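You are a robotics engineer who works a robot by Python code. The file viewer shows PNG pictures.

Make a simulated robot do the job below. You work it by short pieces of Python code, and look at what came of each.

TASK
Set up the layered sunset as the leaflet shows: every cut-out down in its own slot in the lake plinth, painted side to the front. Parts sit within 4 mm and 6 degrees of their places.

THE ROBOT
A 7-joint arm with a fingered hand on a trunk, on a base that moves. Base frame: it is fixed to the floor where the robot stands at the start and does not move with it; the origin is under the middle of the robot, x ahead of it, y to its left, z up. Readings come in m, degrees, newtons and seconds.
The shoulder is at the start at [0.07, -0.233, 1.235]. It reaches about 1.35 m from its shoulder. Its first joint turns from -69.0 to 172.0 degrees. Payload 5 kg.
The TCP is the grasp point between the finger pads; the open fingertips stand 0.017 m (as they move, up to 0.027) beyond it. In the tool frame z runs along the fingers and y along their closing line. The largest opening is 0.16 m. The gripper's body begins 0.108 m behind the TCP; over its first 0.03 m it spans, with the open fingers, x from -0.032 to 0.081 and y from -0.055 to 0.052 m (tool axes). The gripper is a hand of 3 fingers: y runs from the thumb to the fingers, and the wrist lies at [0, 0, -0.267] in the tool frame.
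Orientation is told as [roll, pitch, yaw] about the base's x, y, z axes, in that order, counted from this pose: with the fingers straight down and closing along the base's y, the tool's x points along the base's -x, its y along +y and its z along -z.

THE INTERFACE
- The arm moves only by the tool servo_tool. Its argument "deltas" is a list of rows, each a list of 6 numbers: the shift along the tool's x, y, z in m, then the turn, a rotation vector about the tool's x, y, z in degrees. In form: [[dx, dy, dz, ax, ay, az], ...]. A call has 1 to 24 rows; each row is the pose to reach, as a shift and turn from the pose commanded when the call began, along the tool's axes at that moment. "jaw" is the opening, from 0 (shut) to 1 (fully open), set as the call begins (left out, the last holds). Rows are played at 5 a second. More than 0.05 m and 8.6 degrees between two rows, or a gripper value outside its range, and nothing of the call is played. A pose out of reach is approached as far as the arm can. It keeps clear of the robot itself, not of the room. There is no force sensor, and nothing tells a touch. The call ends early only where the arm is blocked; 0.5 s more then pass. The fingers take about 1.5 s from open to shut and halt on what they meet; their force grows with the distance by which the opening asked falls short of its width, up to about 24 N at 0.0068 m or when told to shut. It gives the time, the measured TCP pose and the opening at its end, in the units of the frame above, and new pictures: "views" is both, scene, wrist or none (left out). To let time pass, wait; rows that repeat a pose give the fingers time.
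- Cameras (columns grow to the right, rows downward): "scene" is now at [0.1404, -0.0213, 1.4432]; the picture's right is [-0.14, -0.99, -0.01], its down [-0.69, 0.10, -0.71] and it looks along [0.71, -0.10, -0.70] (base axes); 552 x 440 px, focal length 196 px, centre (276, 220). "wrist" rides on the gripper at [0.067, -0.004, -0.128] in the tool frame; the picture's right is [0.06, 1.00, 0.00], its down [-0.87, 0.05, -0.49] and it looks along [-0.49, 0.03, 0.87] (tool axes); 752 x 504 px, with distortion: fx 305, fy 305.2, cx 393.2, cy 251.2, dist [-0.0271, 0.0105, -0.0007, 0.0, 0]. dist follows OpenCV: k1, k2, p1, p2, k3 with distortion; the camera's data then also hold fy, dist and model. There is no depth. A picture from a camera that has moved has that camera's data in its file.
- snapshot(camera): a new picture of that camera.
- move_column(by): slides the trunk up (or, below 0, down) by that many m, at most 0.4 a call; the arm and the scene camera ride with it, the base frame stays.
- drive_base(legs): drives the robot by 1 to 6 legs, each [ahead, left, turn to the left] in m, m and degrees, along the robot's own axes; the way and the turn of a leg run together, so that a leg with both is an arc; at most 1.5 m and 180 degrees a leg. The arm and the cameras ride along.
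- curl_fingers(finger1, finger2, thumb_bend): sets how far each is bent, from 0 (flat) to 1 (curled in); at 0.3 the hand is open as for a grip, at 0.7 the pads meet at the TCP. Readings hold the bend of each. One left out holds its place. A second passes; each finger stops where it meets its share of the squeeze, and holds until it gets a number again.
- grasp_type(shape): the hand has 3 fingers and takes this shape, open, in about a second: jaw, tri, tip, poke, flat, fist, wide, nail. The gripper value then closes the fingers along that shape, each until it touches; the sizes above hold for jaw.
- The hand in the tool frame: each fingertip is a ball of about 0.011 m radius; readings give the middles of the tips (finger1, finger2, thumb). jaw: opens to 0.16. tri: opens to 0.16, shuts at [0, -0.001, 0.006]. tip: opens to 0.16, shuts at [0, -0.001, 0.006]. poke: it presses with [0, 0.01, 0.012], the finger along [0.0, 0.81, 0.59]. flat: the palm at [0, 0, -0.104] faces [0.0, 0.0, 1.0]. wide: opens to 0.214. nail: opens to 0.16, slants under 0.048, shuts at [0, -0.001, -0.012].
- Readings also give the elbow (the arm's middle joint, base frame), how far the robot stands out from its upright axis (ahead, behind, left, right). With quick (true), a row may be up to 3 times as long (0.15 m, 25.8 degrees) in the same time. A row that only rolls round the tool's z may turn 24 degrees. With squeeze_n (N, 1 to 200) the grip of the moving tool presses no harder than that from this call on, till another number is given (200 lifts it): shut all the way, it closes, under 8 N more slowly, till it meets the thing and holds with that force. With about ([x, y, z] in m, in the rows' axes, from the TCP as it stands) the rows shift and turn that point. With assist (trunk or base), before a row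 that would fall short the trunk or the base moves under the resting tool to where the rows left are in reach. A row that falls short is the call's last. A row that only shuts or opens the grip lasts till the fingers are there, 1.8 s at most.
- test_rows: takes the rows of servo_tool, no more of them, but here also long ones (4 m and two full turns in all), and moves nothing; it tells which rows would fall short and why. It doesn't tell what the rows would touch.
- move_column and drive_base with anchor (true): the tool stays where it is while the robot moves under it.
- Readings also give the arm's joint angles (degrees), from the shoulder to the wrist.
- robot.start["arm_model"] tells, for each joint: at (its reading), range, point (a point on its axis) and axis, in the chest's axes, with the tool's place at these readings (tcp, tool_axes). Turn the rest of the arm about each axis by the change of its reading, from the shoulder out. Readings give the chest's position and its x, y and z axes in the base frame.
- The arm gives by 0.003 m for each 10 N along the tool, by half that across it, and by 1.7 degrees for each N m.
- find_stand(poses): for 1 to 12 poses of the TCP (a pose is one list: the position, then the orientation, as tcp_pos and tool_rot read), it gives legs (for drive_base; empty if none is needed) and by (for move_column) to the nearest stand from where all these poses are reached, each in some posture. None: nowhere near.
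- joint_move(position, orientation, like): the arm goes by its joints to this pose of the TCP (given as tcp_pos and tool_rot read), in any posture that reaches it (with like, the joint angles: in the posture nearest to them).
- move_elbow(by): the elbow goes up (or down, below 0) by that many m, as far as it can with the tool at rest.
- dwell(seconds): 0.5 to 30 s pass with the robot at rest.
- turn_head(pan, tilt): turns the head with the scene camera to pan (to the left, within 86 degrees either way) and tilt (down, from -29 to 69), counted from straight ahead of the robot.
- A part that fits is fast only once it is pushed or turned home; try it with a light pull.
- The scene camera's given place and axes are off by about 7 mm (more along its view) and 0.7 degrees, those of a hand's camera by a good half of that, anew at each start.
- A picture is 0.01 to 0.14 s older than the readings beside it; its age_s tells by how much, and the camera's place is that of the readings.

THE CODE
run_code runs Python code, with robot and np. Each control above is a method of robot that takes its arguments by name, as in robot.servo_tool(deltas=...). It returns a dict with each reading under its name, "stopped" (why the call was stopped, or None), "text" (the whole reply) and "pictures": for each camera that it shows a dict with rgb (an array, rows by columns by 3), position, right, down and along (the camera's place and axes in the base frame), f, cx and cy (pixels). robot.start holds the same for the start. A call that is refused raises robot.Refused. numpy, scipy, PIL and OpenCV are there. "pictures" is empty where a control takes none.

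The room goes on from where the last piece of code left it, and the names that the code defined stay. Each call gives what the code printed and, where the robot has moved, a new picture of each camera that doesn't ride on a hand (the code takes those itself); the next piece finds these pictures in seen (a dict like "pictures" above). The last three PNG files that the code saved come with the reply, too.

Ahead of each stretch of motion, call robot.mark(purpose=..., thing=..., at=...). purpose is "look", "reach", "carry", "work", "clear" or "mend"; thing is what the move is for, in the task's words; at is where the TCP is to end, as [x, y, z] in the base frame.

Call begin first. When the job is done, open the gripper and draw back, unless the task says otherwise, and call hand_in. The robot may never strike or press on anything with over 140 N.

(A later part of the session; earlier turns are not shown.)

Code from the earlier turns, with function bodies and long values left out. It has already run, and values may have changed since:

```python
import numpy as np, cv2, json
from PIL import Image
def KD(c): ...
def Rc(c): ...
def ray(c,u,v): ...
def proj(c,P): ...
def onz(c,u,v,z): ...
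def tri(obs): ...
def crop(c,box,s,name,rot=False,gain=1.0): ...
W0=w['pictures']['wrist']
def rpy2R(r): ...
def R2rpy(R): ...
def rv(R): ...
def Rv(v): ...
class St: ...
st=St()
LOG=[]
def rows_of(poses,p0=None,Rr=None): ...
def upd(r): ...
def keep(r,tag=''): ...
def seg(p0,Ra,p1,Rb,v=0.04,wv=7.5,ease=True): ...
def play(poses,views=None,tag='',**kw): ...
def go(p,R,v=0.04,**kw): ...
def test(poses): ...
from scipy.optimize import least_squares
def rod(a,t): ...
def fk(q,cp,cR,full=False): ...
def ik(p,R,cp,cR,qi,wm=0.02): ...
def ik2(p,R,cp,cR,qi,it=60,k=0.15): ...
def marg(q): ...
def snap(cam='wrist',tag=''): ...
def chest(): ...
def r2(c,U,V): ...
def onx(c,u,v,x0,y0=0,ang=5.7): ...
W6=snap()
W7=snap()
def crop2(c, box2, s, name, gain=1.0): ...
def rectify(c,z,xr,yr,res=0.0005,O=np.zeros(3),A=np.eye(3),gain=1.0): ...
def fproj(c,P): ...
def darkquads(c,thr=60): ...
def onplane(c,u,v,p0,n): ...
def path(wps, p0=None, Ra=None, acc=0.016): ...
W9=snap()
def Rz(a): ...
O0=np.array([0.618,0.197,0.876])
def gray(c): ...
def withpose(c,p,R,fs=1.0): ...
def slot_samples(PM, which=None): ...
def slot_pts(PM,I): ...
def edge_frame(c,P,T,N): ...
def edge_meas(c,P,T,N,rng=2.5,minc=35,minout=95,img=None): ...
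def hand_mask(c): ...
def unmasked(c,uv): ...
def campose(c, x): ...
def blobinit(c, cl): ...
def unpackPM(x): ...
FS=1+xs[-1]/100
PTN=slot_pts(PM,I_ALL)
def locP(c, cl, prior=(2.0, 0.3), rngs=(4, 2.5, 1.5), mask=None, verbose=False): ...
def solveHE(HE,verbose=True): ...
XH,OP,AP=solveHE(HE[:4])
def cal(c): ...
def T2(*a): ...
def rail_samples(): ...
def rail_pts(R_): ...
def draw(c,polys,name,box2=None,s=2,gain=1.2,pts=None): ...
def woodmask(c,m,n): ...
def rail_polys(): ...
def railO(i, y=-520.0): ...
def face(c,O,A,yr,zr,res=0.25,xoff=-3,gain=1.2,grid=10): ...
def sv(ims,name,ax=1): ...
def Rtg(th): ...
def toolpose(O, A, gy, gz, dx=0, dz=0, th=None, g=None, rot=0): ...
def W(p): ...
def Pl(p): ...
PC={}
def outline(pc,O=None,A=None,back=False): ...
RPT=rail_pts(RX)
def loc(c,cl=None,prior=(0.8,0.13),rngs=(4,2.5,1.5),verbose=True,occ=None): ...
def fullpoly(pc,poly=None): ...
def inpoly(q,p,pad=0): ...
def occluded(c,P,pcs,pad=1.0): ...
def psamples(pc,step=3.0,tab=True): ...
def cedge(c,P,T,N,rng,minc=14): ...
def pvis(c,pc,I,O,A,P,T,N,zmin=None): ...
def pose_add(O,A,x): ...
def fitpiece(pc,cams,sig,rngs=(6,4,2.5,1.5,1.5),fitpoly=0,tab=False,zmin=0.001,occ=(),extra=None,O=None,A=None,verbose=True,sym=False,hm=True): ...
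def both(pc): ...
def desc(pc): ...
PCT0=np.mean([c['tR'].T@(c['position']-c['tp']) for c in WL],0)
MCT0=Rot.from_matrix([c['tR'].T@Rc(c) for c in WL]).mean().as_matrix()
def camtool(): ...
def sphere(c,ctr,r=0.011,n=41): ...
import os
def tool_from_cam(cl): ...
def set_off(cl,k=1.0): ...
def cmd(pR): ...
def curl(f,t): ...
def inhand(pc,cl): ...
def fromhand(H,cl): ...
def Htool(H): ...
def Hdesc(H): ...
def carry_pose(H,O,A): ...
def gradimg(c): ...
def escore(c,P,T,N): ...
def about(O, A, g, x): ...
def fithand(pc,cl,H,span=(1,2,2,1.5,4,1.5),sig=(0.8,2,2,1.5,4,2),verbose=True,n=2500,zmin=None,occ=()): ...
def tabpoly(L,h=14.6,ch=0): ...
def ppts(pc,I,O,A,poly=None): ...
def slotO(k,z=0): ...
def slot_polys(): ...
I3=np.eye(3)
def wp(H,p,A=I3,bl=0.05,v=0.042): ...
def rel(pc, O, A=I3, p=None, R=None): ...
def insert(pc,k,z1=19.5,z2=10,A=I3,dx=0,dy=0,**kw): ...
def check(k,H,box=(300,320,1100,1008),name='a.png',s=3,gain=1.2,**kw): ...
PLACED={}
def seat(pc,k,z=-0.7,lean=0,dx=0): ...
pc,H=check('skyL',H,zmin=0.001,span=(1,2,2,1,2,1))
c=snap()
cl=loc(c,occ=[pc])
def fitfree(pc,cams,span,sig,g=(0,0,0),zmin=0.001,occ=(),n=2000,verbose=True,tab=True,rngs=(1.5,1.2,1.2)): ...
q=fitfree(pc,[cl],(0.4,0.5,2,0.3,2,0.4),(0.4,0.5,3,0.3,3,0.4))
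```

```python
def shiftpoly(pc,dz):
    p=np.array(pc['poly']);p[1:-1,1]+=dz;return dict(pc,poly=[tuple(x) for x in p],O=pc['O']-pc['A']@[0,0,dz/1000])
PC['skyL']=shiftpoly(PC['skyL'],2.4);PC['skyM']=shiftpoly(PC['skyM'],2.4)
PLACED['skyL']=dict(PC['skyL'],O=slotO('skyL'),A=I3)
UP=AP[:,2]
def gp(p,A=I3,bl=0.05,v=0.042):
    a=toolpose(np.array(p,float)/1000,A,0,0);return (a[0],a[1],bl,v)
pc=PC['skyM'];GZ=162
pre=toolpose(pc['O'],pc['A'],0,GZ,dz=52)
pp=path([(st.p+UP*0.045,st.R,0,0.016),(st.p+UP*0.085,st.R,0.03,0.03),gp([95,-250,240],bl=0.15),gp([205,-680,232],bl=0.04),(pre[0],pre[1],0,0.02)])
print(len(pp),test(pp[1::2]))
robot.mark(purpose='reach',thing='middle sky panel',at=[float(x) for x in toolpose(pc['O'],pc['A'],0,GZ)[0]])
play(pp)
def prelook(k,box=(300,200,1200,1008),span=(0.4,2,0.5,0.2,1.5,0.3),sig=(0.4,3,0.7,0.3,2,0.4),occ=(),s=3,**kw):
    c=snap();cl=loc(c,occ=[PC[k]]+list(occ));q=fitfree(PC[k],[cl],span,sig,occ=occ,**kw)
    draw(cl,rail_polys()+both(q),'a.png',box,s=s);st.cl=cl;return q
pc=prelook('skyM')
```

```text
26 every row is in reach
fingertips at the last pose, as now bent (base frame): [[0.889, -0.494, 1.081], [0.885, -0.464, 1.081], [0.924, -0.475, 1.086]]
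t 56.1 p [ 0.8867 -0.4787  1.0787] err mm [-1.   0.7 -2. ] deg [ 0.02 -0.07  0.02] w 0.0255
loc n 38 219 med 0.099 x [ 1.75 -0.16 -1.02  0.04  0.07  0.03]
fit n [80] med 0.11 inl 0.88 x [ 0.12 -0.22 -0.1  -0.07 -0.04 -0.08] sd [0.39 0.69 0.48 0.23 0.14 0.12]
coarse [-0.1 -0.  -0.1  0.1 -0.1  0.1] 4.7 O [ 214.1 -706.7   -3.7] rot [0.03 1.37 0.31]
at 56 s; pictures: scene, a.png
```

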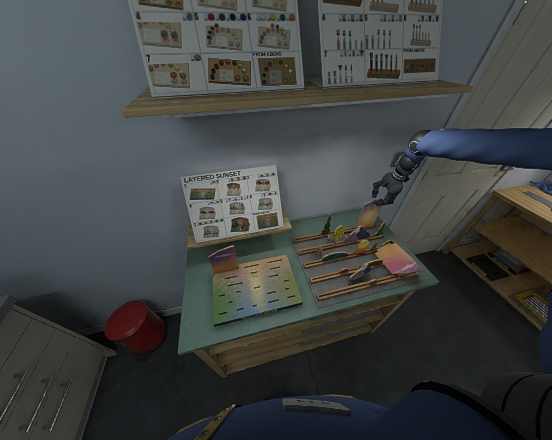

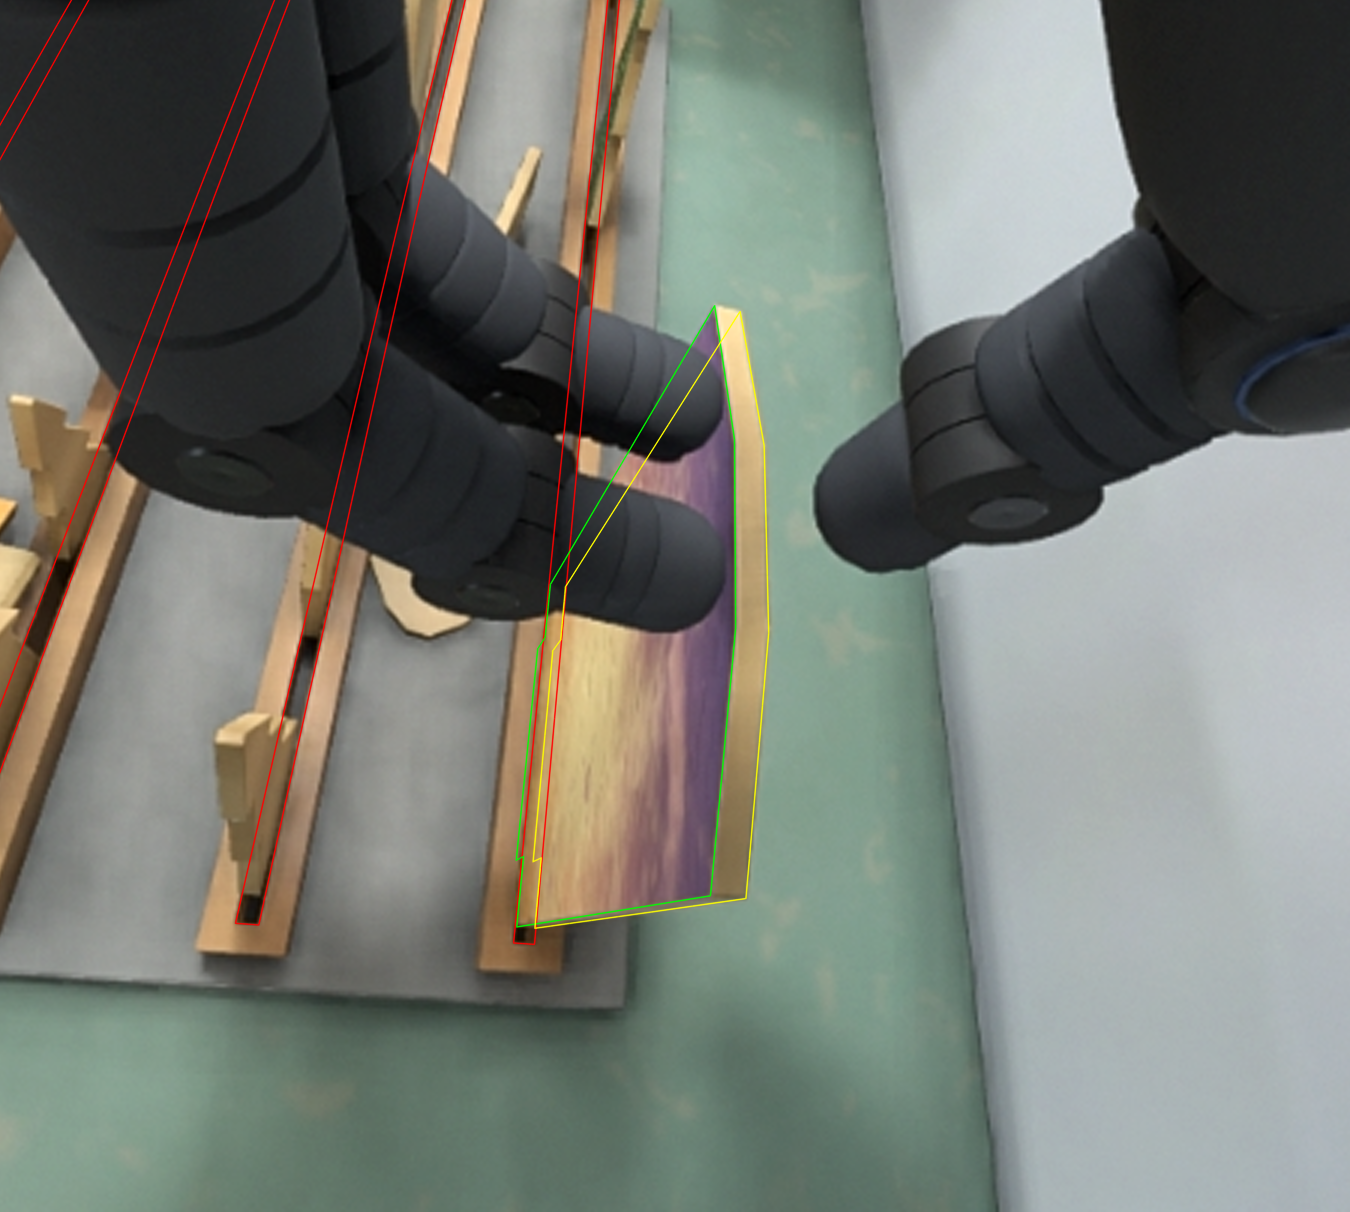

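```python
LOCS={}
def loc(c,cl=None,prior=(1.0,0.14),rngs=(4,2.5,1.5),verbose=True,occ=None):
    cl=cal(c) if cl is None else cl
    x=np.zeros(6);P=np.r_[PTN[0],RPT[0]];T=np.r_[PTN[1],RPT[1]];N=np.r_[PTN[2],RPT[2]];nP=len(PTN[0])
    vis=np.ones(len(P),bool) if not occ else ~occluded(cl,P,occ,pad=2)
    for rng in rngs:
        cc=withpose(cl,*campose(cl,x),FS);m,n,ok=edge_meas(cc,P,T,N,rng,minc=40,minout=80);ok&=unmasked(c,m)&vis
        ok[nP:]&=woodmask(cc,m[nP:],n[nP:])
        def f(x):
            cc=withpose(cl,*campose(cl,x),FS)
            return np.r_[((fproj(cc,P[ok])-m[ok])*n[ok]).sum(1),x[:3]/prior[0]*0.4,x[3:]/prior[1]*0.4]
        def loss(z):
            r=np.array([np.log1p(z),1/(1+z),-1/(1+z)**2]);r[0,-6:]=z[-6:];r[1,-6:]=1;r[2,-6:]=0;return r
        s=least_squares(f,x,loss=loss,f_scale=0.35);x=s.x
    out=withpose(cl,*campose(cl,x),FS);out['mpts']=m[ok];out['nP']=int(ok[:nP].sum())
    r=s.fun[:-6];good=np.abs(r)<0.5;out['obs']=(P[ok][good],m[ok][good],n[ok][good])
    LOCS[c['id']]=out
    if verbose: print('loc n',ok[:nP].sum(),ok[nP:].sum(),'med',round(np.median(np.abs(r)),3) if ok.sum() else None,'x',np.round(x,2))
    return out
def recal(ids=None):
    global XH,OP,AP,UP
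    data=[]
    for i,cc in LOCS.items():
        if ids is not None and i not in ids: continue
        P,m,n=cc['obs']
        if len(P)<30: continue
        def f(x): return ((fproj(withpose(cc,*campose(cc,x),FS),P)-m)*n).sum(1)/0.4
        r0=f(np.zeros(6));J=np.array([(f(np.eye(6)[k]*1e-3)-r0)/1e-3 for k in range(6)]).T
        Cv=np.linalg.inv(J.T@J+np.eye(6)*1e-3);x0=-Cv@J.T@r0
        Wt=np.linalg.cholesky(np.linalg.inv(Cv+np.diag([.7,.7,.7,.1,.1,.1])**2)).T
        data.append((LOG[i],withpose(cc,*campose(cc,x0),FS),Wt))
    def f(x):
        A=Rv([x[10],x[11],6.5+x[9]]);O=O0+x[6:9]/1000;r=[]
        for c,cc,Wt in data:
            p,R=campose(c,x[:6]);Rw=A@Rc(cc);r.append(Wt@np.r_[Rw.T@(p-(O+A@cc['position']))*1000,rv(Rw.T@R)])
        return np.r_[np.concatenate(r),x[:3]/4,x[3:6]/0.4,x[10:12]/0.05]
    s=least_squares(f,np.zeros(12),loss='soft_l1',f_scale=2);x=s.x
    print(len(data),np.round(x,2),np.round(np.sqrt(np.diag(np.linalg.inv(s.jac.T@s.jac))),2),'rms',np.round(np.std(s.fun[:6*len(data)].reshape(-1,6),0),2))
    return x[:6],O0+x[6:9]/1000,Rv([x[10],x[11],6.5+x[9]])
for c in LOG:
    if c['cam']=='wrist' and c['id'] not in (W0['id'],W6['id'],W7['id'],W9['id']): loc(c,prior=(2,0.2),verbose=False)
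print(XH,OP);res_=recal();print(res_[1],PCT0+MCT0@res_[0][:3]/1000)
```

```text
[ 5.3472 -0.6399 -4.4522 -0.0664 -0.2334  0.4753] [0.6168 0.2032 0.8789]
15 [ 6.11  1.54 -7.58 -0.01 -0.16  0.37 -2.61  6.98  6.07 -0.58 -0.02  0.01] [0.33 0.84 1.5  0.04 0.04 0.04 0.56 0.34 1.65 0.04 0.03 0.03] rms [0.83 0.72 1.01 0.41 0.64 0.64]
[0.6154 0.204  0.8821] [ 0.0693  0.0016 -0.1359]
at 56 s; pictures: none, as the robot has not moved
```

```python
ims=[]
tips_open=np.array([[0.015,0.0903,0.006],[-0.015,0.0903,0.006],[0,-0.0922,0.005]])
for X in (XH,res_[0]):
    ct=withpose(W7,PCT0+MCT0@X[:3]/1000,MCT0@Rv(X[3:]),FS)
    draw(ct,[sphere(ct,t,0.0098) for t in tips_open],'t.png',s=6,gain=1.6);im=np.array(Image.open('t.png'))
    ims.append(np.hstack([im[400*3:630*3,280*3:470*3],im[400*3:630*3,1030*3:1200*3]]))
os.remove('t.png');sv(ims,'a.png',0)
```

```text
at 56 s; pictures: a.png
```

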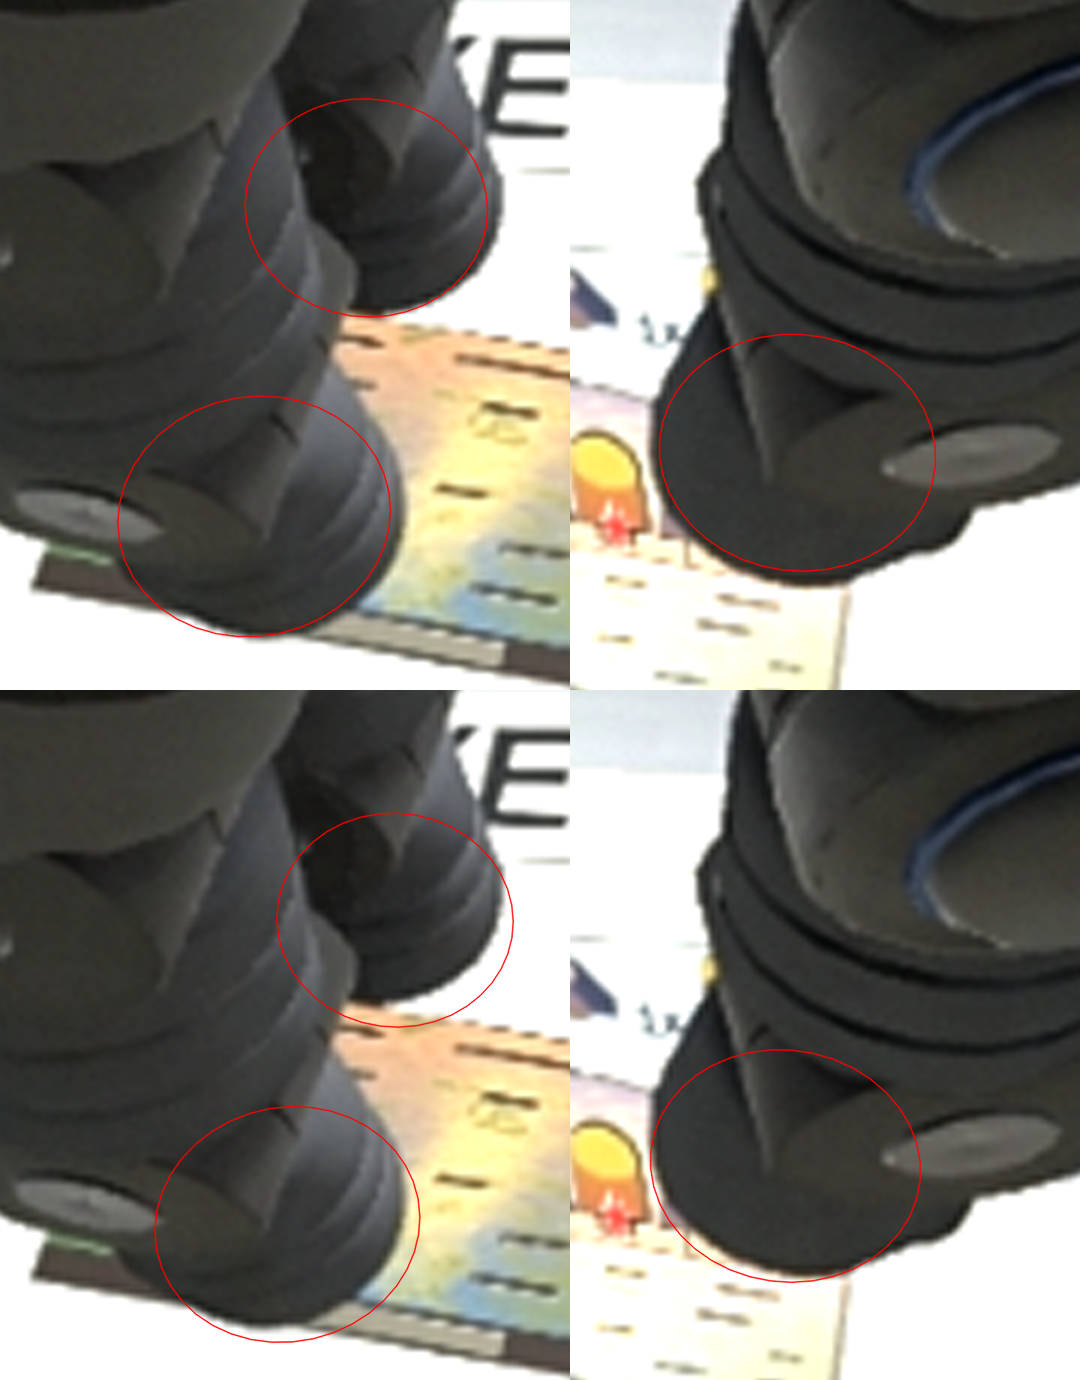

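```python
XH0=XH.copy()
def recal():
    data=[]
    for i,cc in LOCS.items():
        P,m,n=cc['obs']
        if len(P)<30: continue
        def f(x): return ((fproj(withpose(cc,*campose(cc,x),FS),P)-m)*n).sum(1)/0.4
        r0=f(np.zeros(6));J=np.array([(f(np.eye(6)[k]*1e-3)-r0)/1e-3 for k in range(6)]).T
        Cv=np.linalg.inv(J.T@J+np.eye(6)*1e-3);x0=-Cv@J.T@r0
        Wt=np.linalg.cholesky(np.linalg.inv(Cv+np.diag([.7,.7,.7,.1,.1,.1])**2)).T
        data.append((LOG[i],withpose(cc,*campose(cc,x0),FS),Wt))
    def f(x):
        A=Rv([x[10],x[11],6.5+x[9]]);O=O0+x[6:9]/1000;r=[]
        for c,cc,Wt in data:
            p,R=campose(c,x[:6]);Rw=A@Rc(cc);r.append(Wt@np.r_[Rw.T@(p-(O+A@cc['position']))*1000,rv(Rw.T@R)])
        return np.r_[np.concatenate(r),MCT0@(x[:3]-XH0[:3])/[0.7,0.7,0.3],x[3:6]/0.4,x[10:12]/0.05]
    s=least_squares(f,np.r_[XH0,np.zeros(6)]);x=s.x
    print(len(data),np.round(x,2),'rms',np.round(np.std(s.fun[:6*len(data)].reshape(-1,6),0),2))
    return x[:6],O0+x[6:9]/1000,Rv([x[10],x[11],6.5+x[9]])
XH,OP,AP=recal();UP=AP[:,2];print(camtool()[0])
def grasp(k,pc,gy,gz,f=0.85,t=0.61,dz0=45,box=(400,200,1300,1008),**kw):
    set_off(st.cl,0.8)
    a=cmd(toolpose(pc['O'],pc['A'],gy,gz,dz=dz0,**kw));b=cmd(toolpose(pc['O'],pc['A'],gy,gz,**kw))
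    play(path([(a[0],a[1],0.004,0.01),(b[0],b[1],0,0.012)]))
    curl(f,t)
    c=snap();cl=loc(c,occ=[pc]);st.cl=cl
    q=fitfree(pc,[cl],(0.4,2,1,0.3,1.5,0.4),(0.6,2,1,0.4,2,0.6))
    H=inhand(q,cl);print(Hdesc(H));draw(cl,both(q),'a.png',box,s=2);return q,H
pc,H=grasp('skyM',pc,0,GZ)
```

```text
15 [ 6.17 -0.21 -4.39 -0.01 -0.17  0.38 -1.6   7.09  2.62 -0.6  -0.02  0.01] rms [0.97 0.91 0.97 0.41 0.64 0.63]
[ 0.0692  0.0017 -0.1323]
offset mm [1.2 0.1 2.1] deg [-0.01 -0.13 -0.  ]
t 57.7 p [ 0.8875 -0.4789  1.0283] err mm [-0.6 -0.6 -2.1] deg [-0.1   0.14 -0.11] w 0.0255
bend [0.8, 0.8, 0.39] tips [[0.0146, -0.0109, -0.01], [-0.0152, -0.0109, -0.0098], [0.0001, -0.032, 0.0046]] w 0.016 
loc n 0 207 med 0.093 x [ 0.07 -0.17  0.38 -0.05 -0.    0.03]
fit n [114] med 0.1 inl 0.89 x [ 0.34  0.33  1.49  0.21 -0.41 -0.06] sd [0.48 0.39 0.17 0.13 0.16 0.09]
coarse [-0.2 -0.4  2.5 -0.3  0.7  0.1] 4.64 O [ 214.4 -706.7    0.3] rot [-0.08  1.64  0.33]
grip point in piece [ -0.8  -1.2 158.7] piece rot in hand [-0.02  0.18  0.15]
at 60 s; pictures: scene, a.png
```

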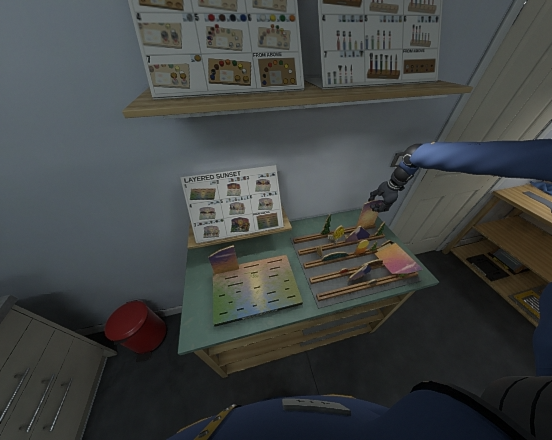

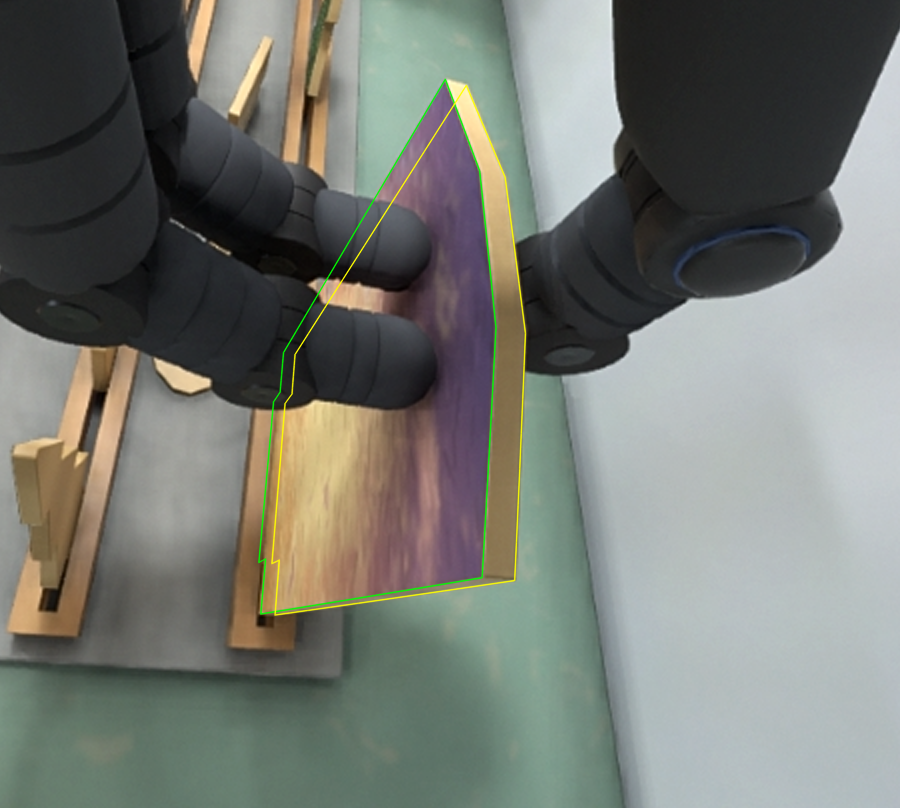

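```python
def lift_wps(pc,h=22,v=0.008):
    up=AP@pc['A'][:,2];return [(st.p+up*h/1000,st.R,0,v)]
robot.mark(purpose='carry',thing='middle sky panel',at=[float(x) for x in carry_pose(H,slotO('skyM'),I3)[0]])
pp=path(lift_wps(pc)+[wp(H,[210,-704,70],pc['A'],bl=0.03,v=0.03),wp(H,[175,-660,165]),wp(H,[135,-450,188]),wp(H,[95,-300,185],bl=0.1),wp(H,[95,-20,80],bl=0.04),wp(H,[100,-5,24],v=0.015)])
print(len(pp),test(pp[1::2]))
play(pp)
pc,H=check('skyM',H);print(st.last['bend'],st.last['fingertips'])
```

```text
27 every row is in reach
fingertips at the last pose, as now bent (base frame): [[0.705, 0.189, 1.076], [0.702, 0.219, 1.076], [0.728, 0.206, 1.067]]
t 67.3 p [0.6979 0.2066 1.0497] err mm [ 1.   0.2 -2.2] deg [ 0.11 -0.02 -0.16] w 0.0155
loc n 167 0 med 0.11 x [-0.91  0.57 -0.74 -0.07 -0.08  0.16]
fit n [124] med 0.14 inl 0.95 x [ 0.03 -0.   -0.12 -0.02 -0.01 -0.09] sd [0.12 0.27 0.18 0.12 0.05 0.12]
coarse [-0.1 -0.1  0.6 -0.3  2.2  0. ] 5.23 grip point in piece [ -0.7  -1.2 158.1] piece rot in hand [-0.38  2.41  0.06] O [94.6 -6.4 23.3] rot [-0.27  2.19 -0.36]
rel slot [-5.4 -6.4 23.3]
[0.81, 0.8, 0.39] [[0.0146, -0.0109, -0.01], [-0.0152, -0.0109, -0.0098], [0.0001, -0.032, 0.0046]]
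at 67 s; pictures: scene, a.png
```

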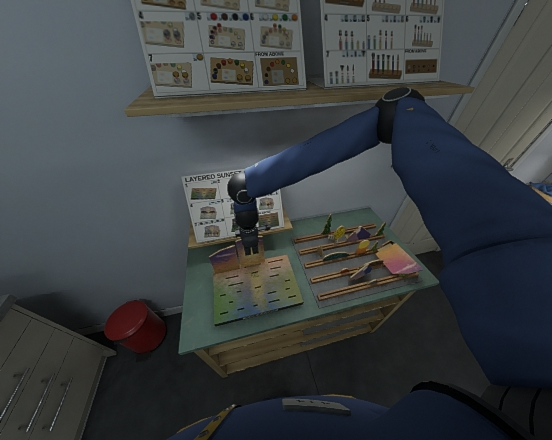

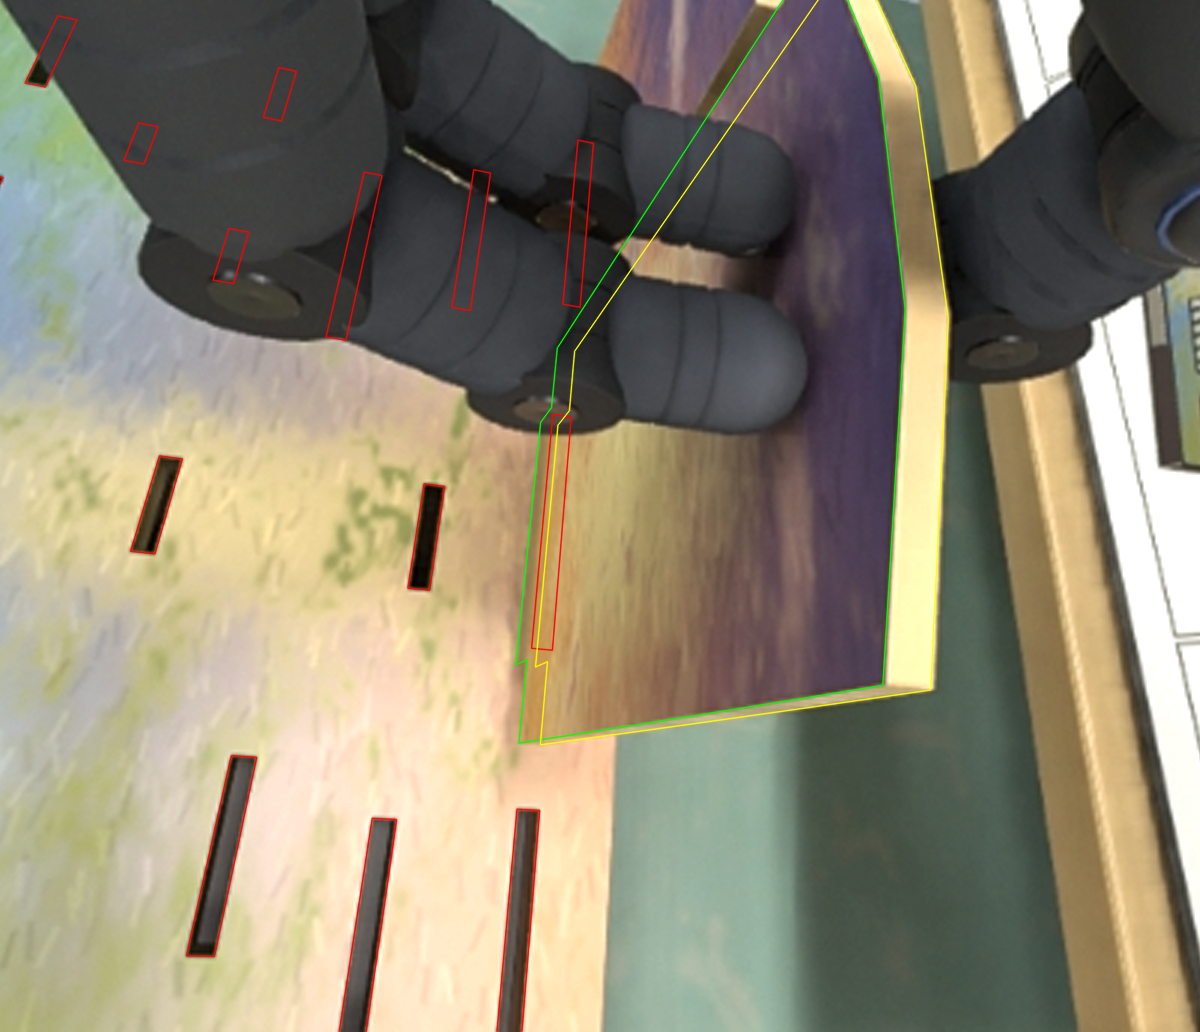

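```python
def align(pc,k,z=19.5,A=I3,dx=0,dy=0,v=0.006):
    a=rel(pc,slotO(k,z)+np.array([dx,dy,0])/1000,A);return play(path([(a[0],a[1],0,v)]))
align(pc,'skyM')
pc,H=check('skyM',H,span=(0.5,1,1,0.5,1,0.5))
```

```text
t 68.4 p [0.6961 0.2125 1.0476] err mm [0.  0.6 0.1] deg [-0.07  0.05 -0.02] w 0.0155
loc n 168 0 med 0.1 x [-0.33  0.27 -0.6  -0.19  0.05  0.06]
fit n [108] med 0.08 inl 0.99 x [-0.02  0.87 -0.21  0.35  0.06  0.27] sd [0.12 0.27 0.16 0.12 0.05 0.12]
coarse [ 0.5  0.3  0.1 -0.3 -0.6 -0. ] 4.99 grip point in piece [ -1.3  -1.3 158.4] piece rot in hand [-0.29  1.91  0.29] O [101.1   1.2  20.1] rot [ 0.13 -0.4   0.43]
rel slot [ 1.1  1.2 20.1]
at 68 s; pictures: scene, a.png
```

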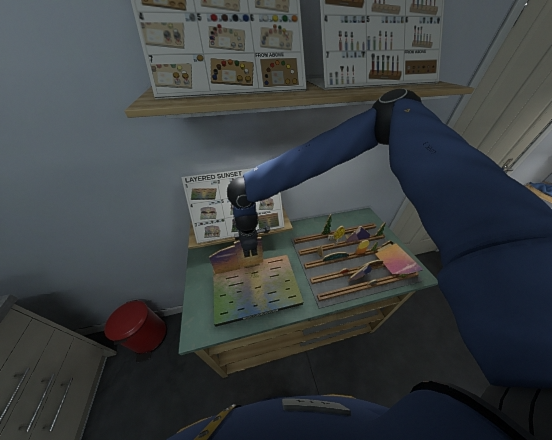

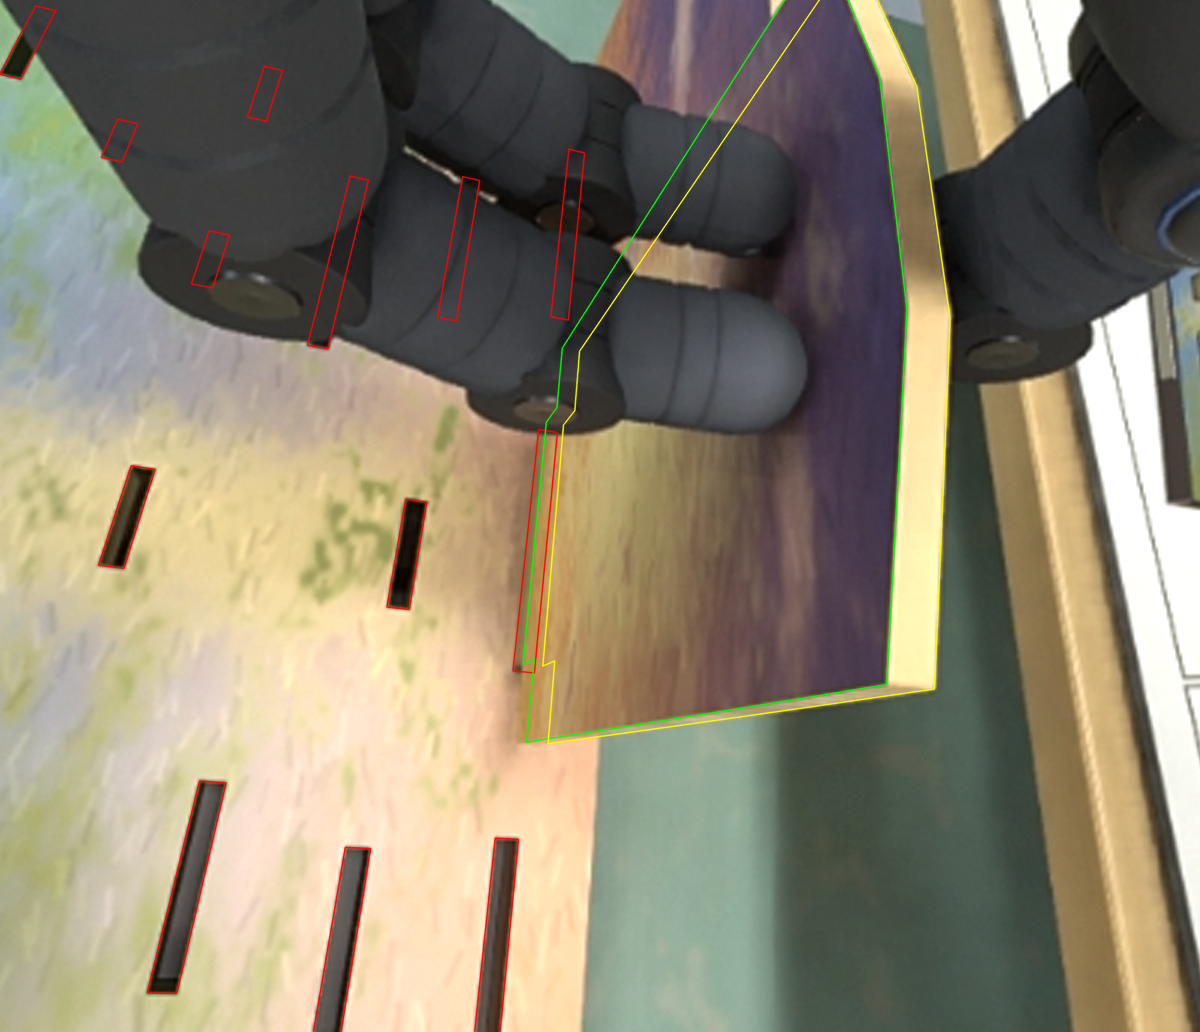

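```python
def zoom(cs,box,s,name='a.png',polys=None,gain=1.0,stretch=True):
    ims=[]
    for i,c in enumerate(cs):
        draw(c,polys[i] if polys else [],'/tmp/z.jpg' if False else '/tmp/z.bmp',box,s=s,gain=gain);a=np.array(Image.open('/tmp/z.bmp')).astype(float)
        if stretch: lo,hi=np.percentile(a,[1,99.5]);a=(a-lo)/(hi-lo)*255
        ims.append(np.clip(a,0,255).astype(np.uint8))
    sv(ims,name)
ca,cb=LOCS[LOG[-2]['id']],LOCS[LOG[-1]['id']]
zoom([ca,cb,cb],(610,600,720,840),10,polys=[[],[],slot_polys()+both(pc)[:1]])
```

```text
at 68 s; pictures: a.png
```

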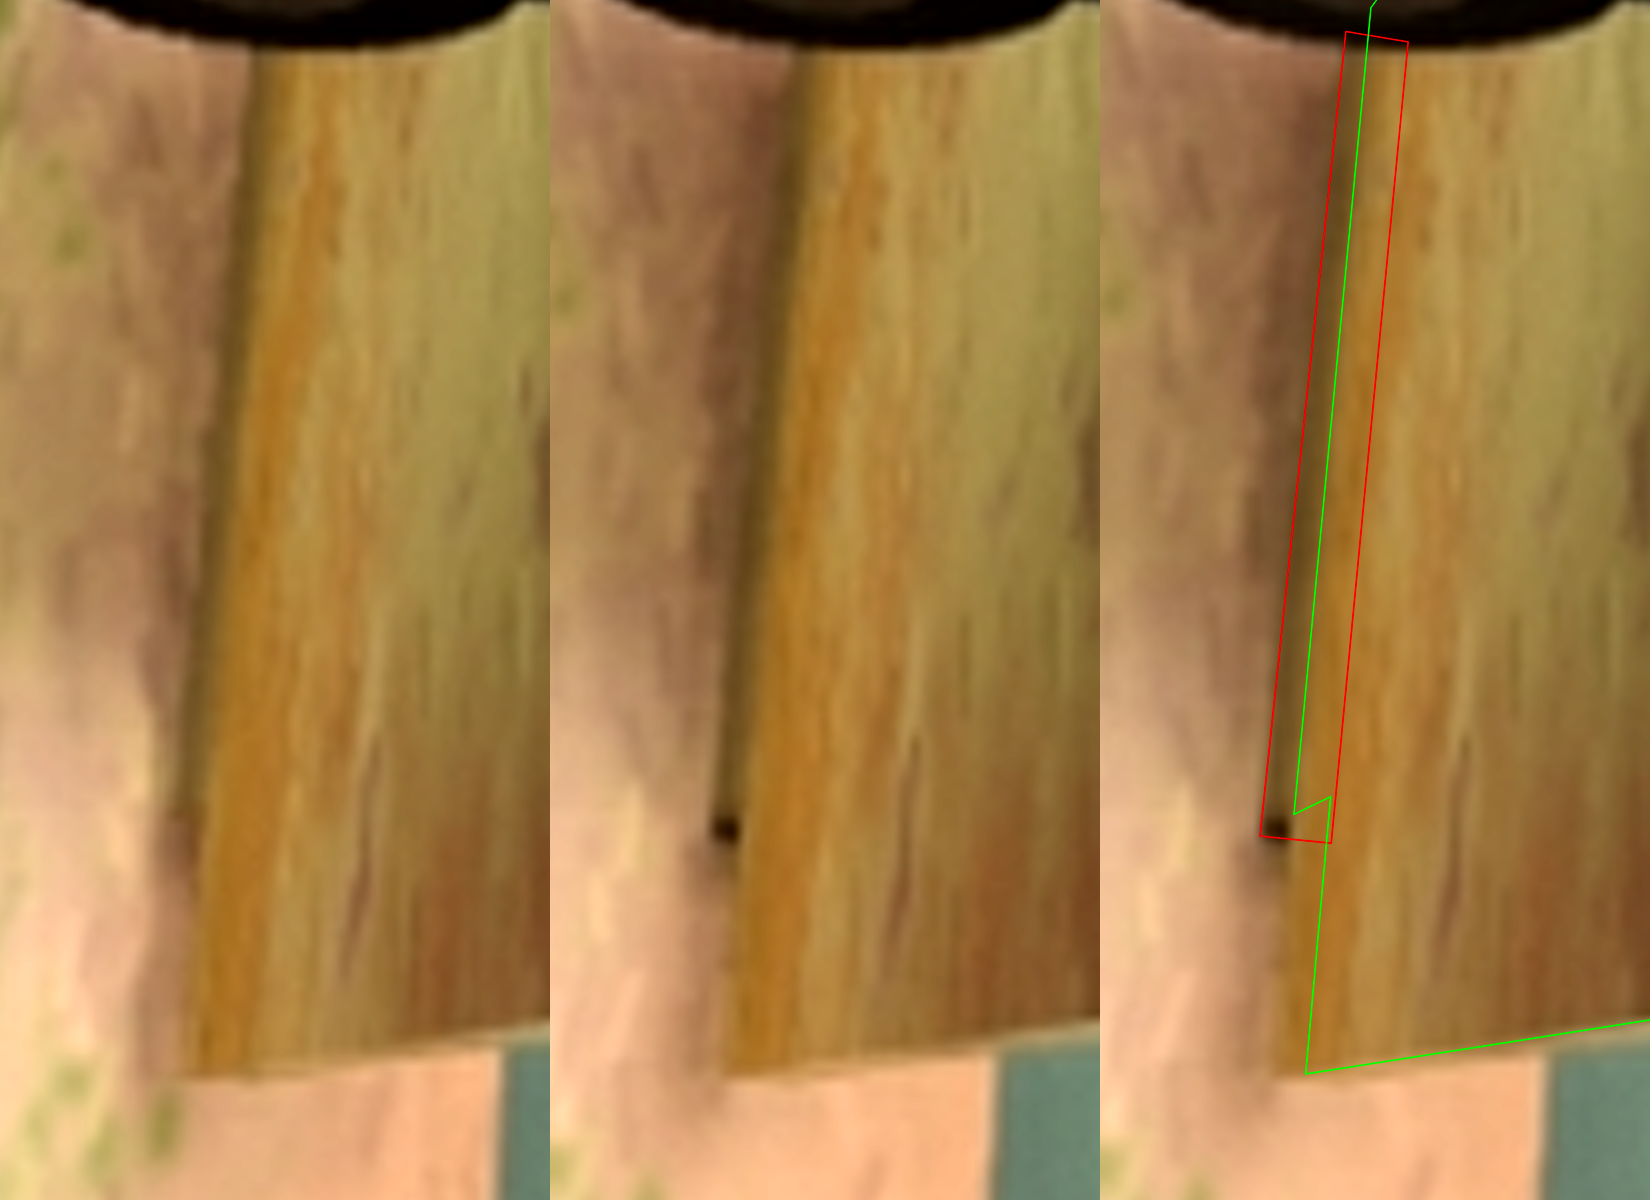

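```python
def edges(pc,poly=None):
    q=fullpoly(pc,poly);L=pc['L']
    return np.r_[q,[[-L/2,0]]],np.r_[np.roll(q,-1,0),[[L/2,0]]]
def psamples(pc,step=3.0,tab=True):
    a,b=edges(pc);n=len(a);nb=len(pc['poly']);I=[]
    for i in range(n):
        l=np.linalg.norm(b[i]-a[i])
        if l<3.5: continue
        if not tab and i>=nb-1: continue
        k=max(2,int(l/step));e=min(0.3,1.5/l)
        if i>=nb-1: k=int(k*1.5)
        for t in np.linspace(e,1-e,k):
            for sd in ((-1,1) if i<n-1 else (-1,)): I.append((i,t,sd))
    return np.array(I)
def ppts(pc,I,O,A,poly=None):
    a,b=edges(pc,poly);i=I[:,0].astype(int);t=I[:,1:2];a=a[i];b=b[i]
    p=a+(b-a)*t;d=(b-a)/np.linalg.norm(b-a,axis=1)[:,None]
    P=np.c_[I[:,2]*3,p]/1000@A.T+O;T=np.c_[0*t,d]@A.T;N=np.c_[0*t,d[:,1],-d[:,0]]@A.T
    return P,T,N
def pvis(c,pc,I,O,A,P,T,N,zmin=None):
    v=c['position']-P;v/=np.linalg.norm(v,axis=1)[:,None]
    side=(N*v).sum(1)>0;facev=(v@A[:,0])*I[:,2]>0
    P2=P-np.outer(I[:,2],A[:,0])*0.006;uv,n=edge_frame(c,P,T,N);sep=np.abs(((fproj(c,P2)-uv)*n).sum(1))
    ok=(side|facev)&~(side&(sep<2.2)&(sep>0.5))
    o=A.T@(c['position']-O)*1000;q=(P+N*0.0004-O)@A*1000;pa=fullpoly(pc)
    for xo in (-3,0,3):
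        t=(xo-o[0])/(q[:,0]-o[0]+1e-9);h=o+(q-o)*t[:,None];ok&=~((t>0)&(t<0.999)&inpoly(pa,h[:,1:]))
    ex=I[:,0]==len(pa);ok[ex]=facev[ex]
    if zmin is not None: ok&=P[:,2]>zmin
    return ok
q,Ha=fithand(PC['skyM'],ca,H,span=(1,1,1,0.7,1.5,0.7))
pc,H=fithand(PC['skyM'],cb,Ha,span=(0.4,0.5,0.5,0.3,0.5,0.3))
zoom([ca,cb],(610,600,720,840),10,polys=[slot_polys()+both(q)[:1],slot_polys()+both(pc)[:1]])
```

```text
fit n [179] med 0.14 inl 0.96 x [-0.    0.95  0.24  0.39 -0.03  0.35] sd [0.08 0.24 0.17 0.11 0.04 0.11]
coarse [-0.6 -0.1 -0.  -0.5  0.5 -0.6] 4.55 grip point in piece [ -0.7  -1.2 158.1] piece rot in hand [-0.45  2.42  0.02] O [94.5 -6.6 23.3] rot [-0.34  2.2  -0.4 ]
fit n [163] med 0.14 inl 0.99 x [ 0.01  0.43  0.13  0.19 -0.02  0.09] sd [0.08 0.24 0.17 0.11 0.05 0.12]
coarse [ 0.1  0.1 -0.1 -0.3  0.3 -0.1] 4.46 grip point in piece [ -0.7  -1.2 158.2] piece rot in hand [-0.54  2.75 -0.04] O [98.1  0.3 20.3] rot [-0.12  0.43  0.1 ]
at 68 s; pictures: a.png
```

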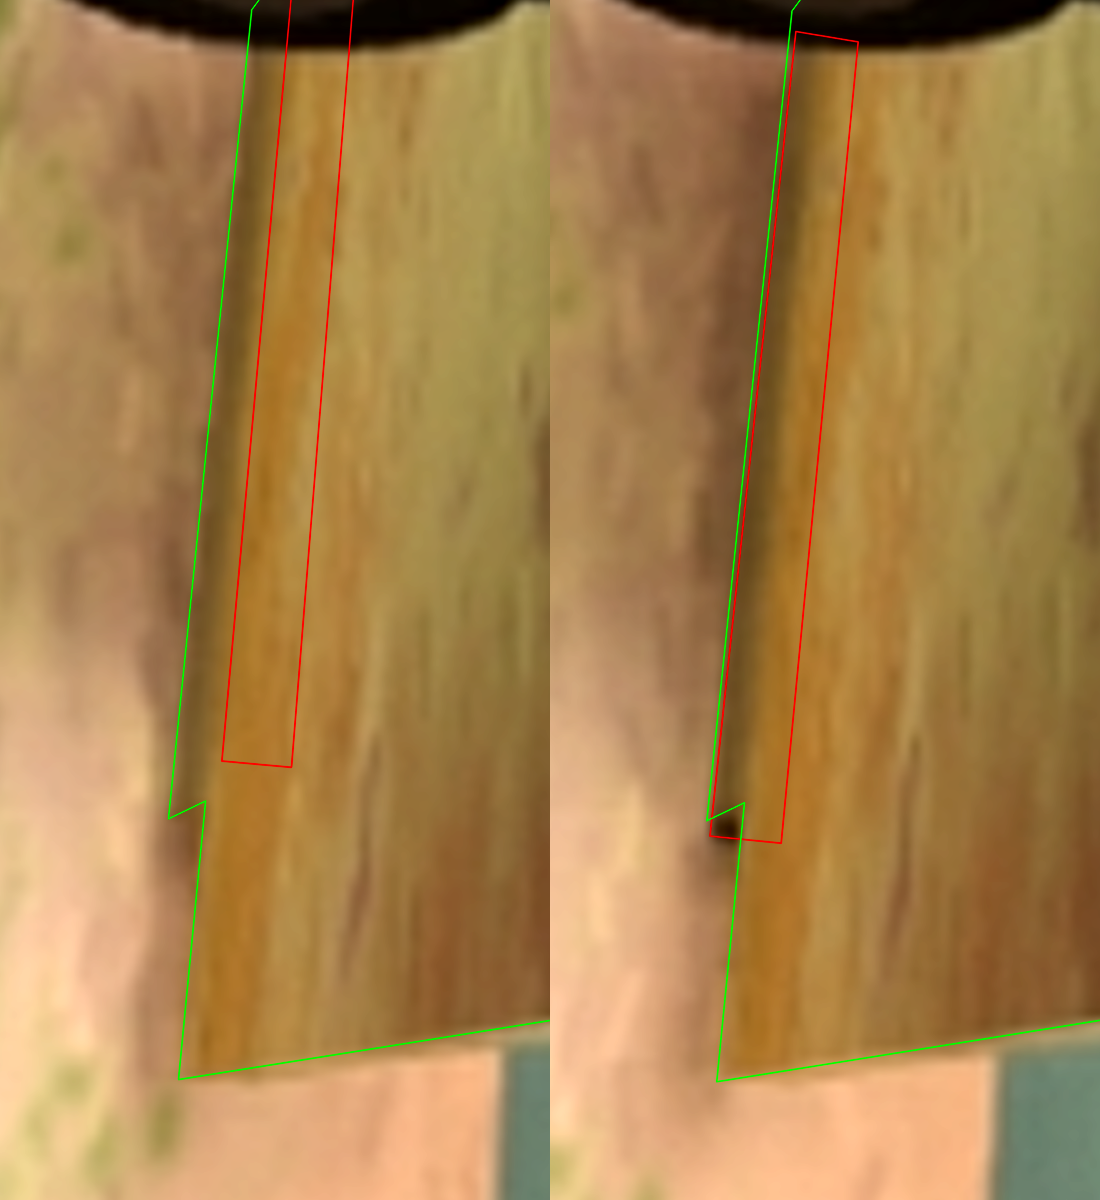

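```python
insert(pc,'skyM',z1=18.5,z2=9,dx=-0.3)
pc,H=check('skyM',H,zmin=0.0005,span=(0.7,1,2.5,0.6,1,0.6))
```

```text
t 69.9 p [0.6963 0.2085 1.0354] err mm [-0.3 -2.8 -0.7] deg [-0.09  0.08  0.08] w 0.0154
loc n 166 0 med 0.106 x [ 0.53 -0.45  0.18 -0.11 -0.    0.07]
fit n [103] med 0.11 inl 0.91 x [-0.36  0.45  0.16  0.21  0.06  0.23] sd [0.11 0.33 0.23 0.15 0.07 0.16]
coarse [ 0.1  0.  -0.1  0.4 -0.4 -0.4] 4.53 grip point in piece [ -0.5  -1.1 158.2] piece rot in hand [ 0.03  2.37 -0.27] O [99.8 -0.6  9.4] rot [ 0.4  -0.33 -0.15]
rel slot [-0.2 -0.6  9.4]
at 70 s; pictures: scene, a.png
```

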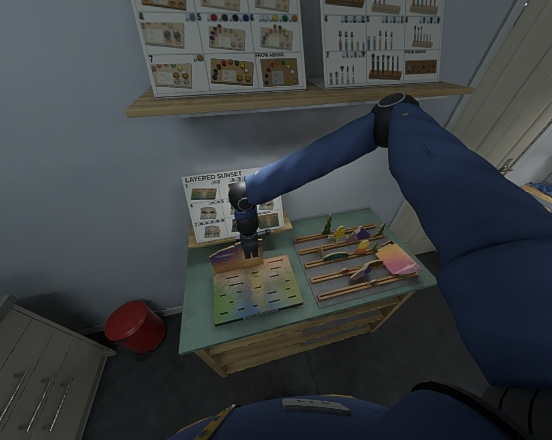

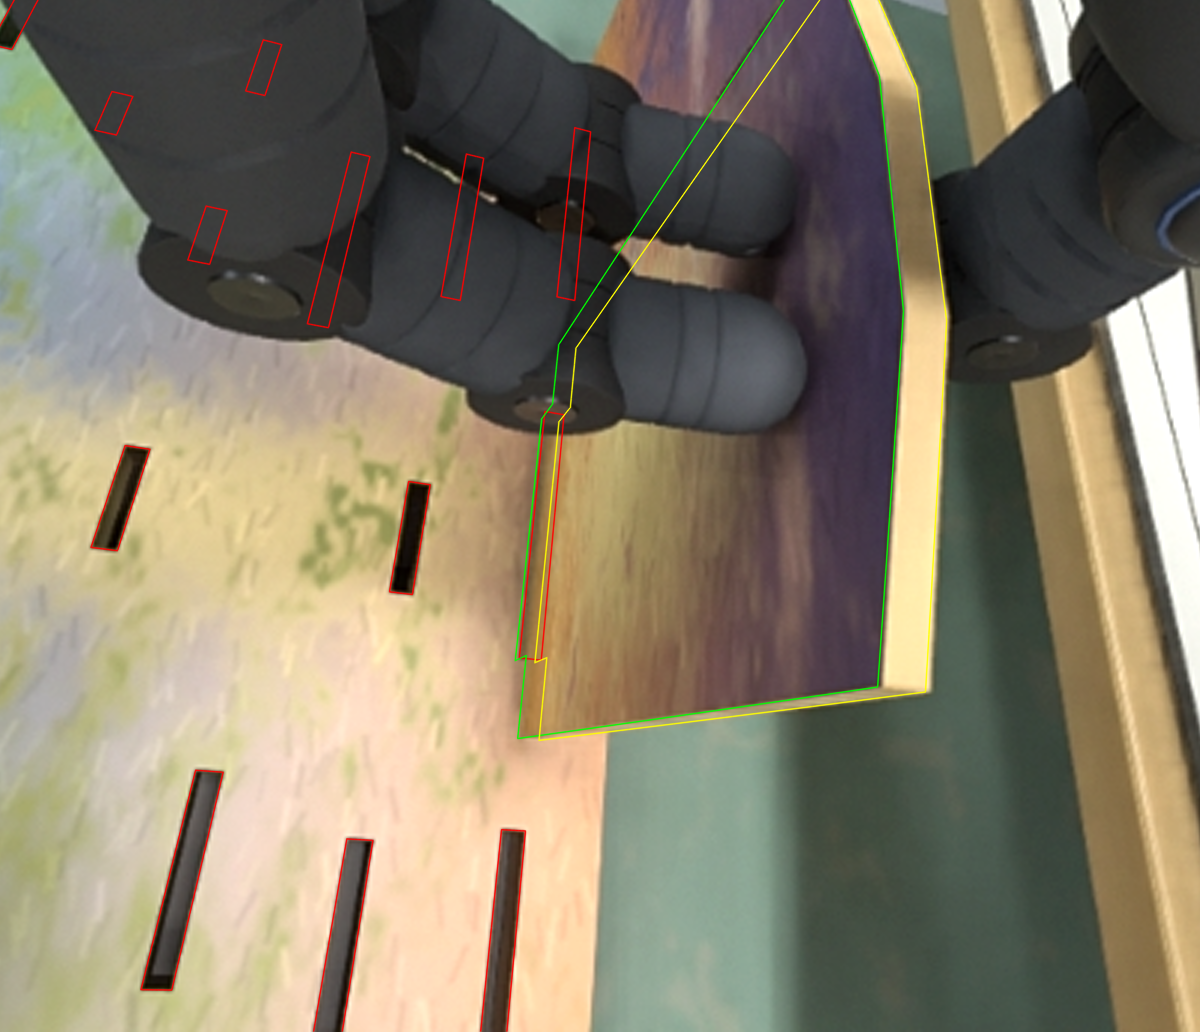

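```python
def seat_release(k,pc,H,f=0.75,t=0.585,z=-1.0,box=(400,250,1150,950),s=3):
    robot.mark(purpose='work',thing=NAME[k],at=[float(x) for x in rel(pc,slotO(k,z))[0]])
    seat(pc,k,z=z)
    robot.mark(purpose='clear',thing=NAME[k],at=[float(x) for x in st.p+[0,0,0.06]])
    curl(f,t)
    return verify(k,box,s)
def verify(k,box=(400,250,1150,950),s=3):
    q=dict(PC[k],O=slotO(k),A=I3)
    c=snap();cl=loc(c,occ=list(PLACED.values())+[q]);st.cl=cl
    q=fitfree(q,[cl],(0.4,0.5,2,0.3,1.5,0.4),(0.4,0.6,3,0.4,2,0.5));print('rel slot',np.round((q['O']-slotO(k))*1000,1))
    draw(cl,slot_polys()+both(q),'a.png',box,s=s);PLACED[k]=dict(PC[k],O=slotO(k),A=I3);return q
NAME=dict(skyL='left sky panel',skyM='middle sky panel',skyR='right sky panel',mtL='purple mountain',sun='sun',mtR='blue mountain',hillL='teal hill',hillR='brown hill',firT='tall fir',firM='medium fir',boat='sailboat',birch='birch',firS='small fir',cabin='cabin',maple='maple',bushG='green bush',rock='rock',reed='reeds',fence='fence',bushR='red bush')
q=seat_release('skyM',pc,H)
```

```text
t 71.1 p [0.6972 0.2121 1.026 ] err mm [-0.3 -0.9  0.1] deg [ 0.46 -0.39 -0.08] w 0.0155
bend [0.75, 0.75, 0.57] tips [[0.0145, 0.0002, -0.001], [-0.0146, 0.0003, -0.0008], [-0.0002, -0.0387, 0.0049]] w 0.0268 
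loc n 151 0 med 0.109 x [-0.29 -0.59  0.17 -0.11 -0.06  0.02]
fit n [78] med 0.1 inl 1.0 x [-0.17  0.22 -0.6   0.09  0.16 -0.05] sd [0.37 0.24 0.26 0.1  0.14 0.15]
coarse [-0.   0.2  1.4  0.1 -0.5  0.3] 5.29 O [99.8  0.5  0.8] rot [ 0.24 -0.33  0.25]
rel slot [-0.2  0.5  0.8]
at 72 s; pictures: scene, a.png
```

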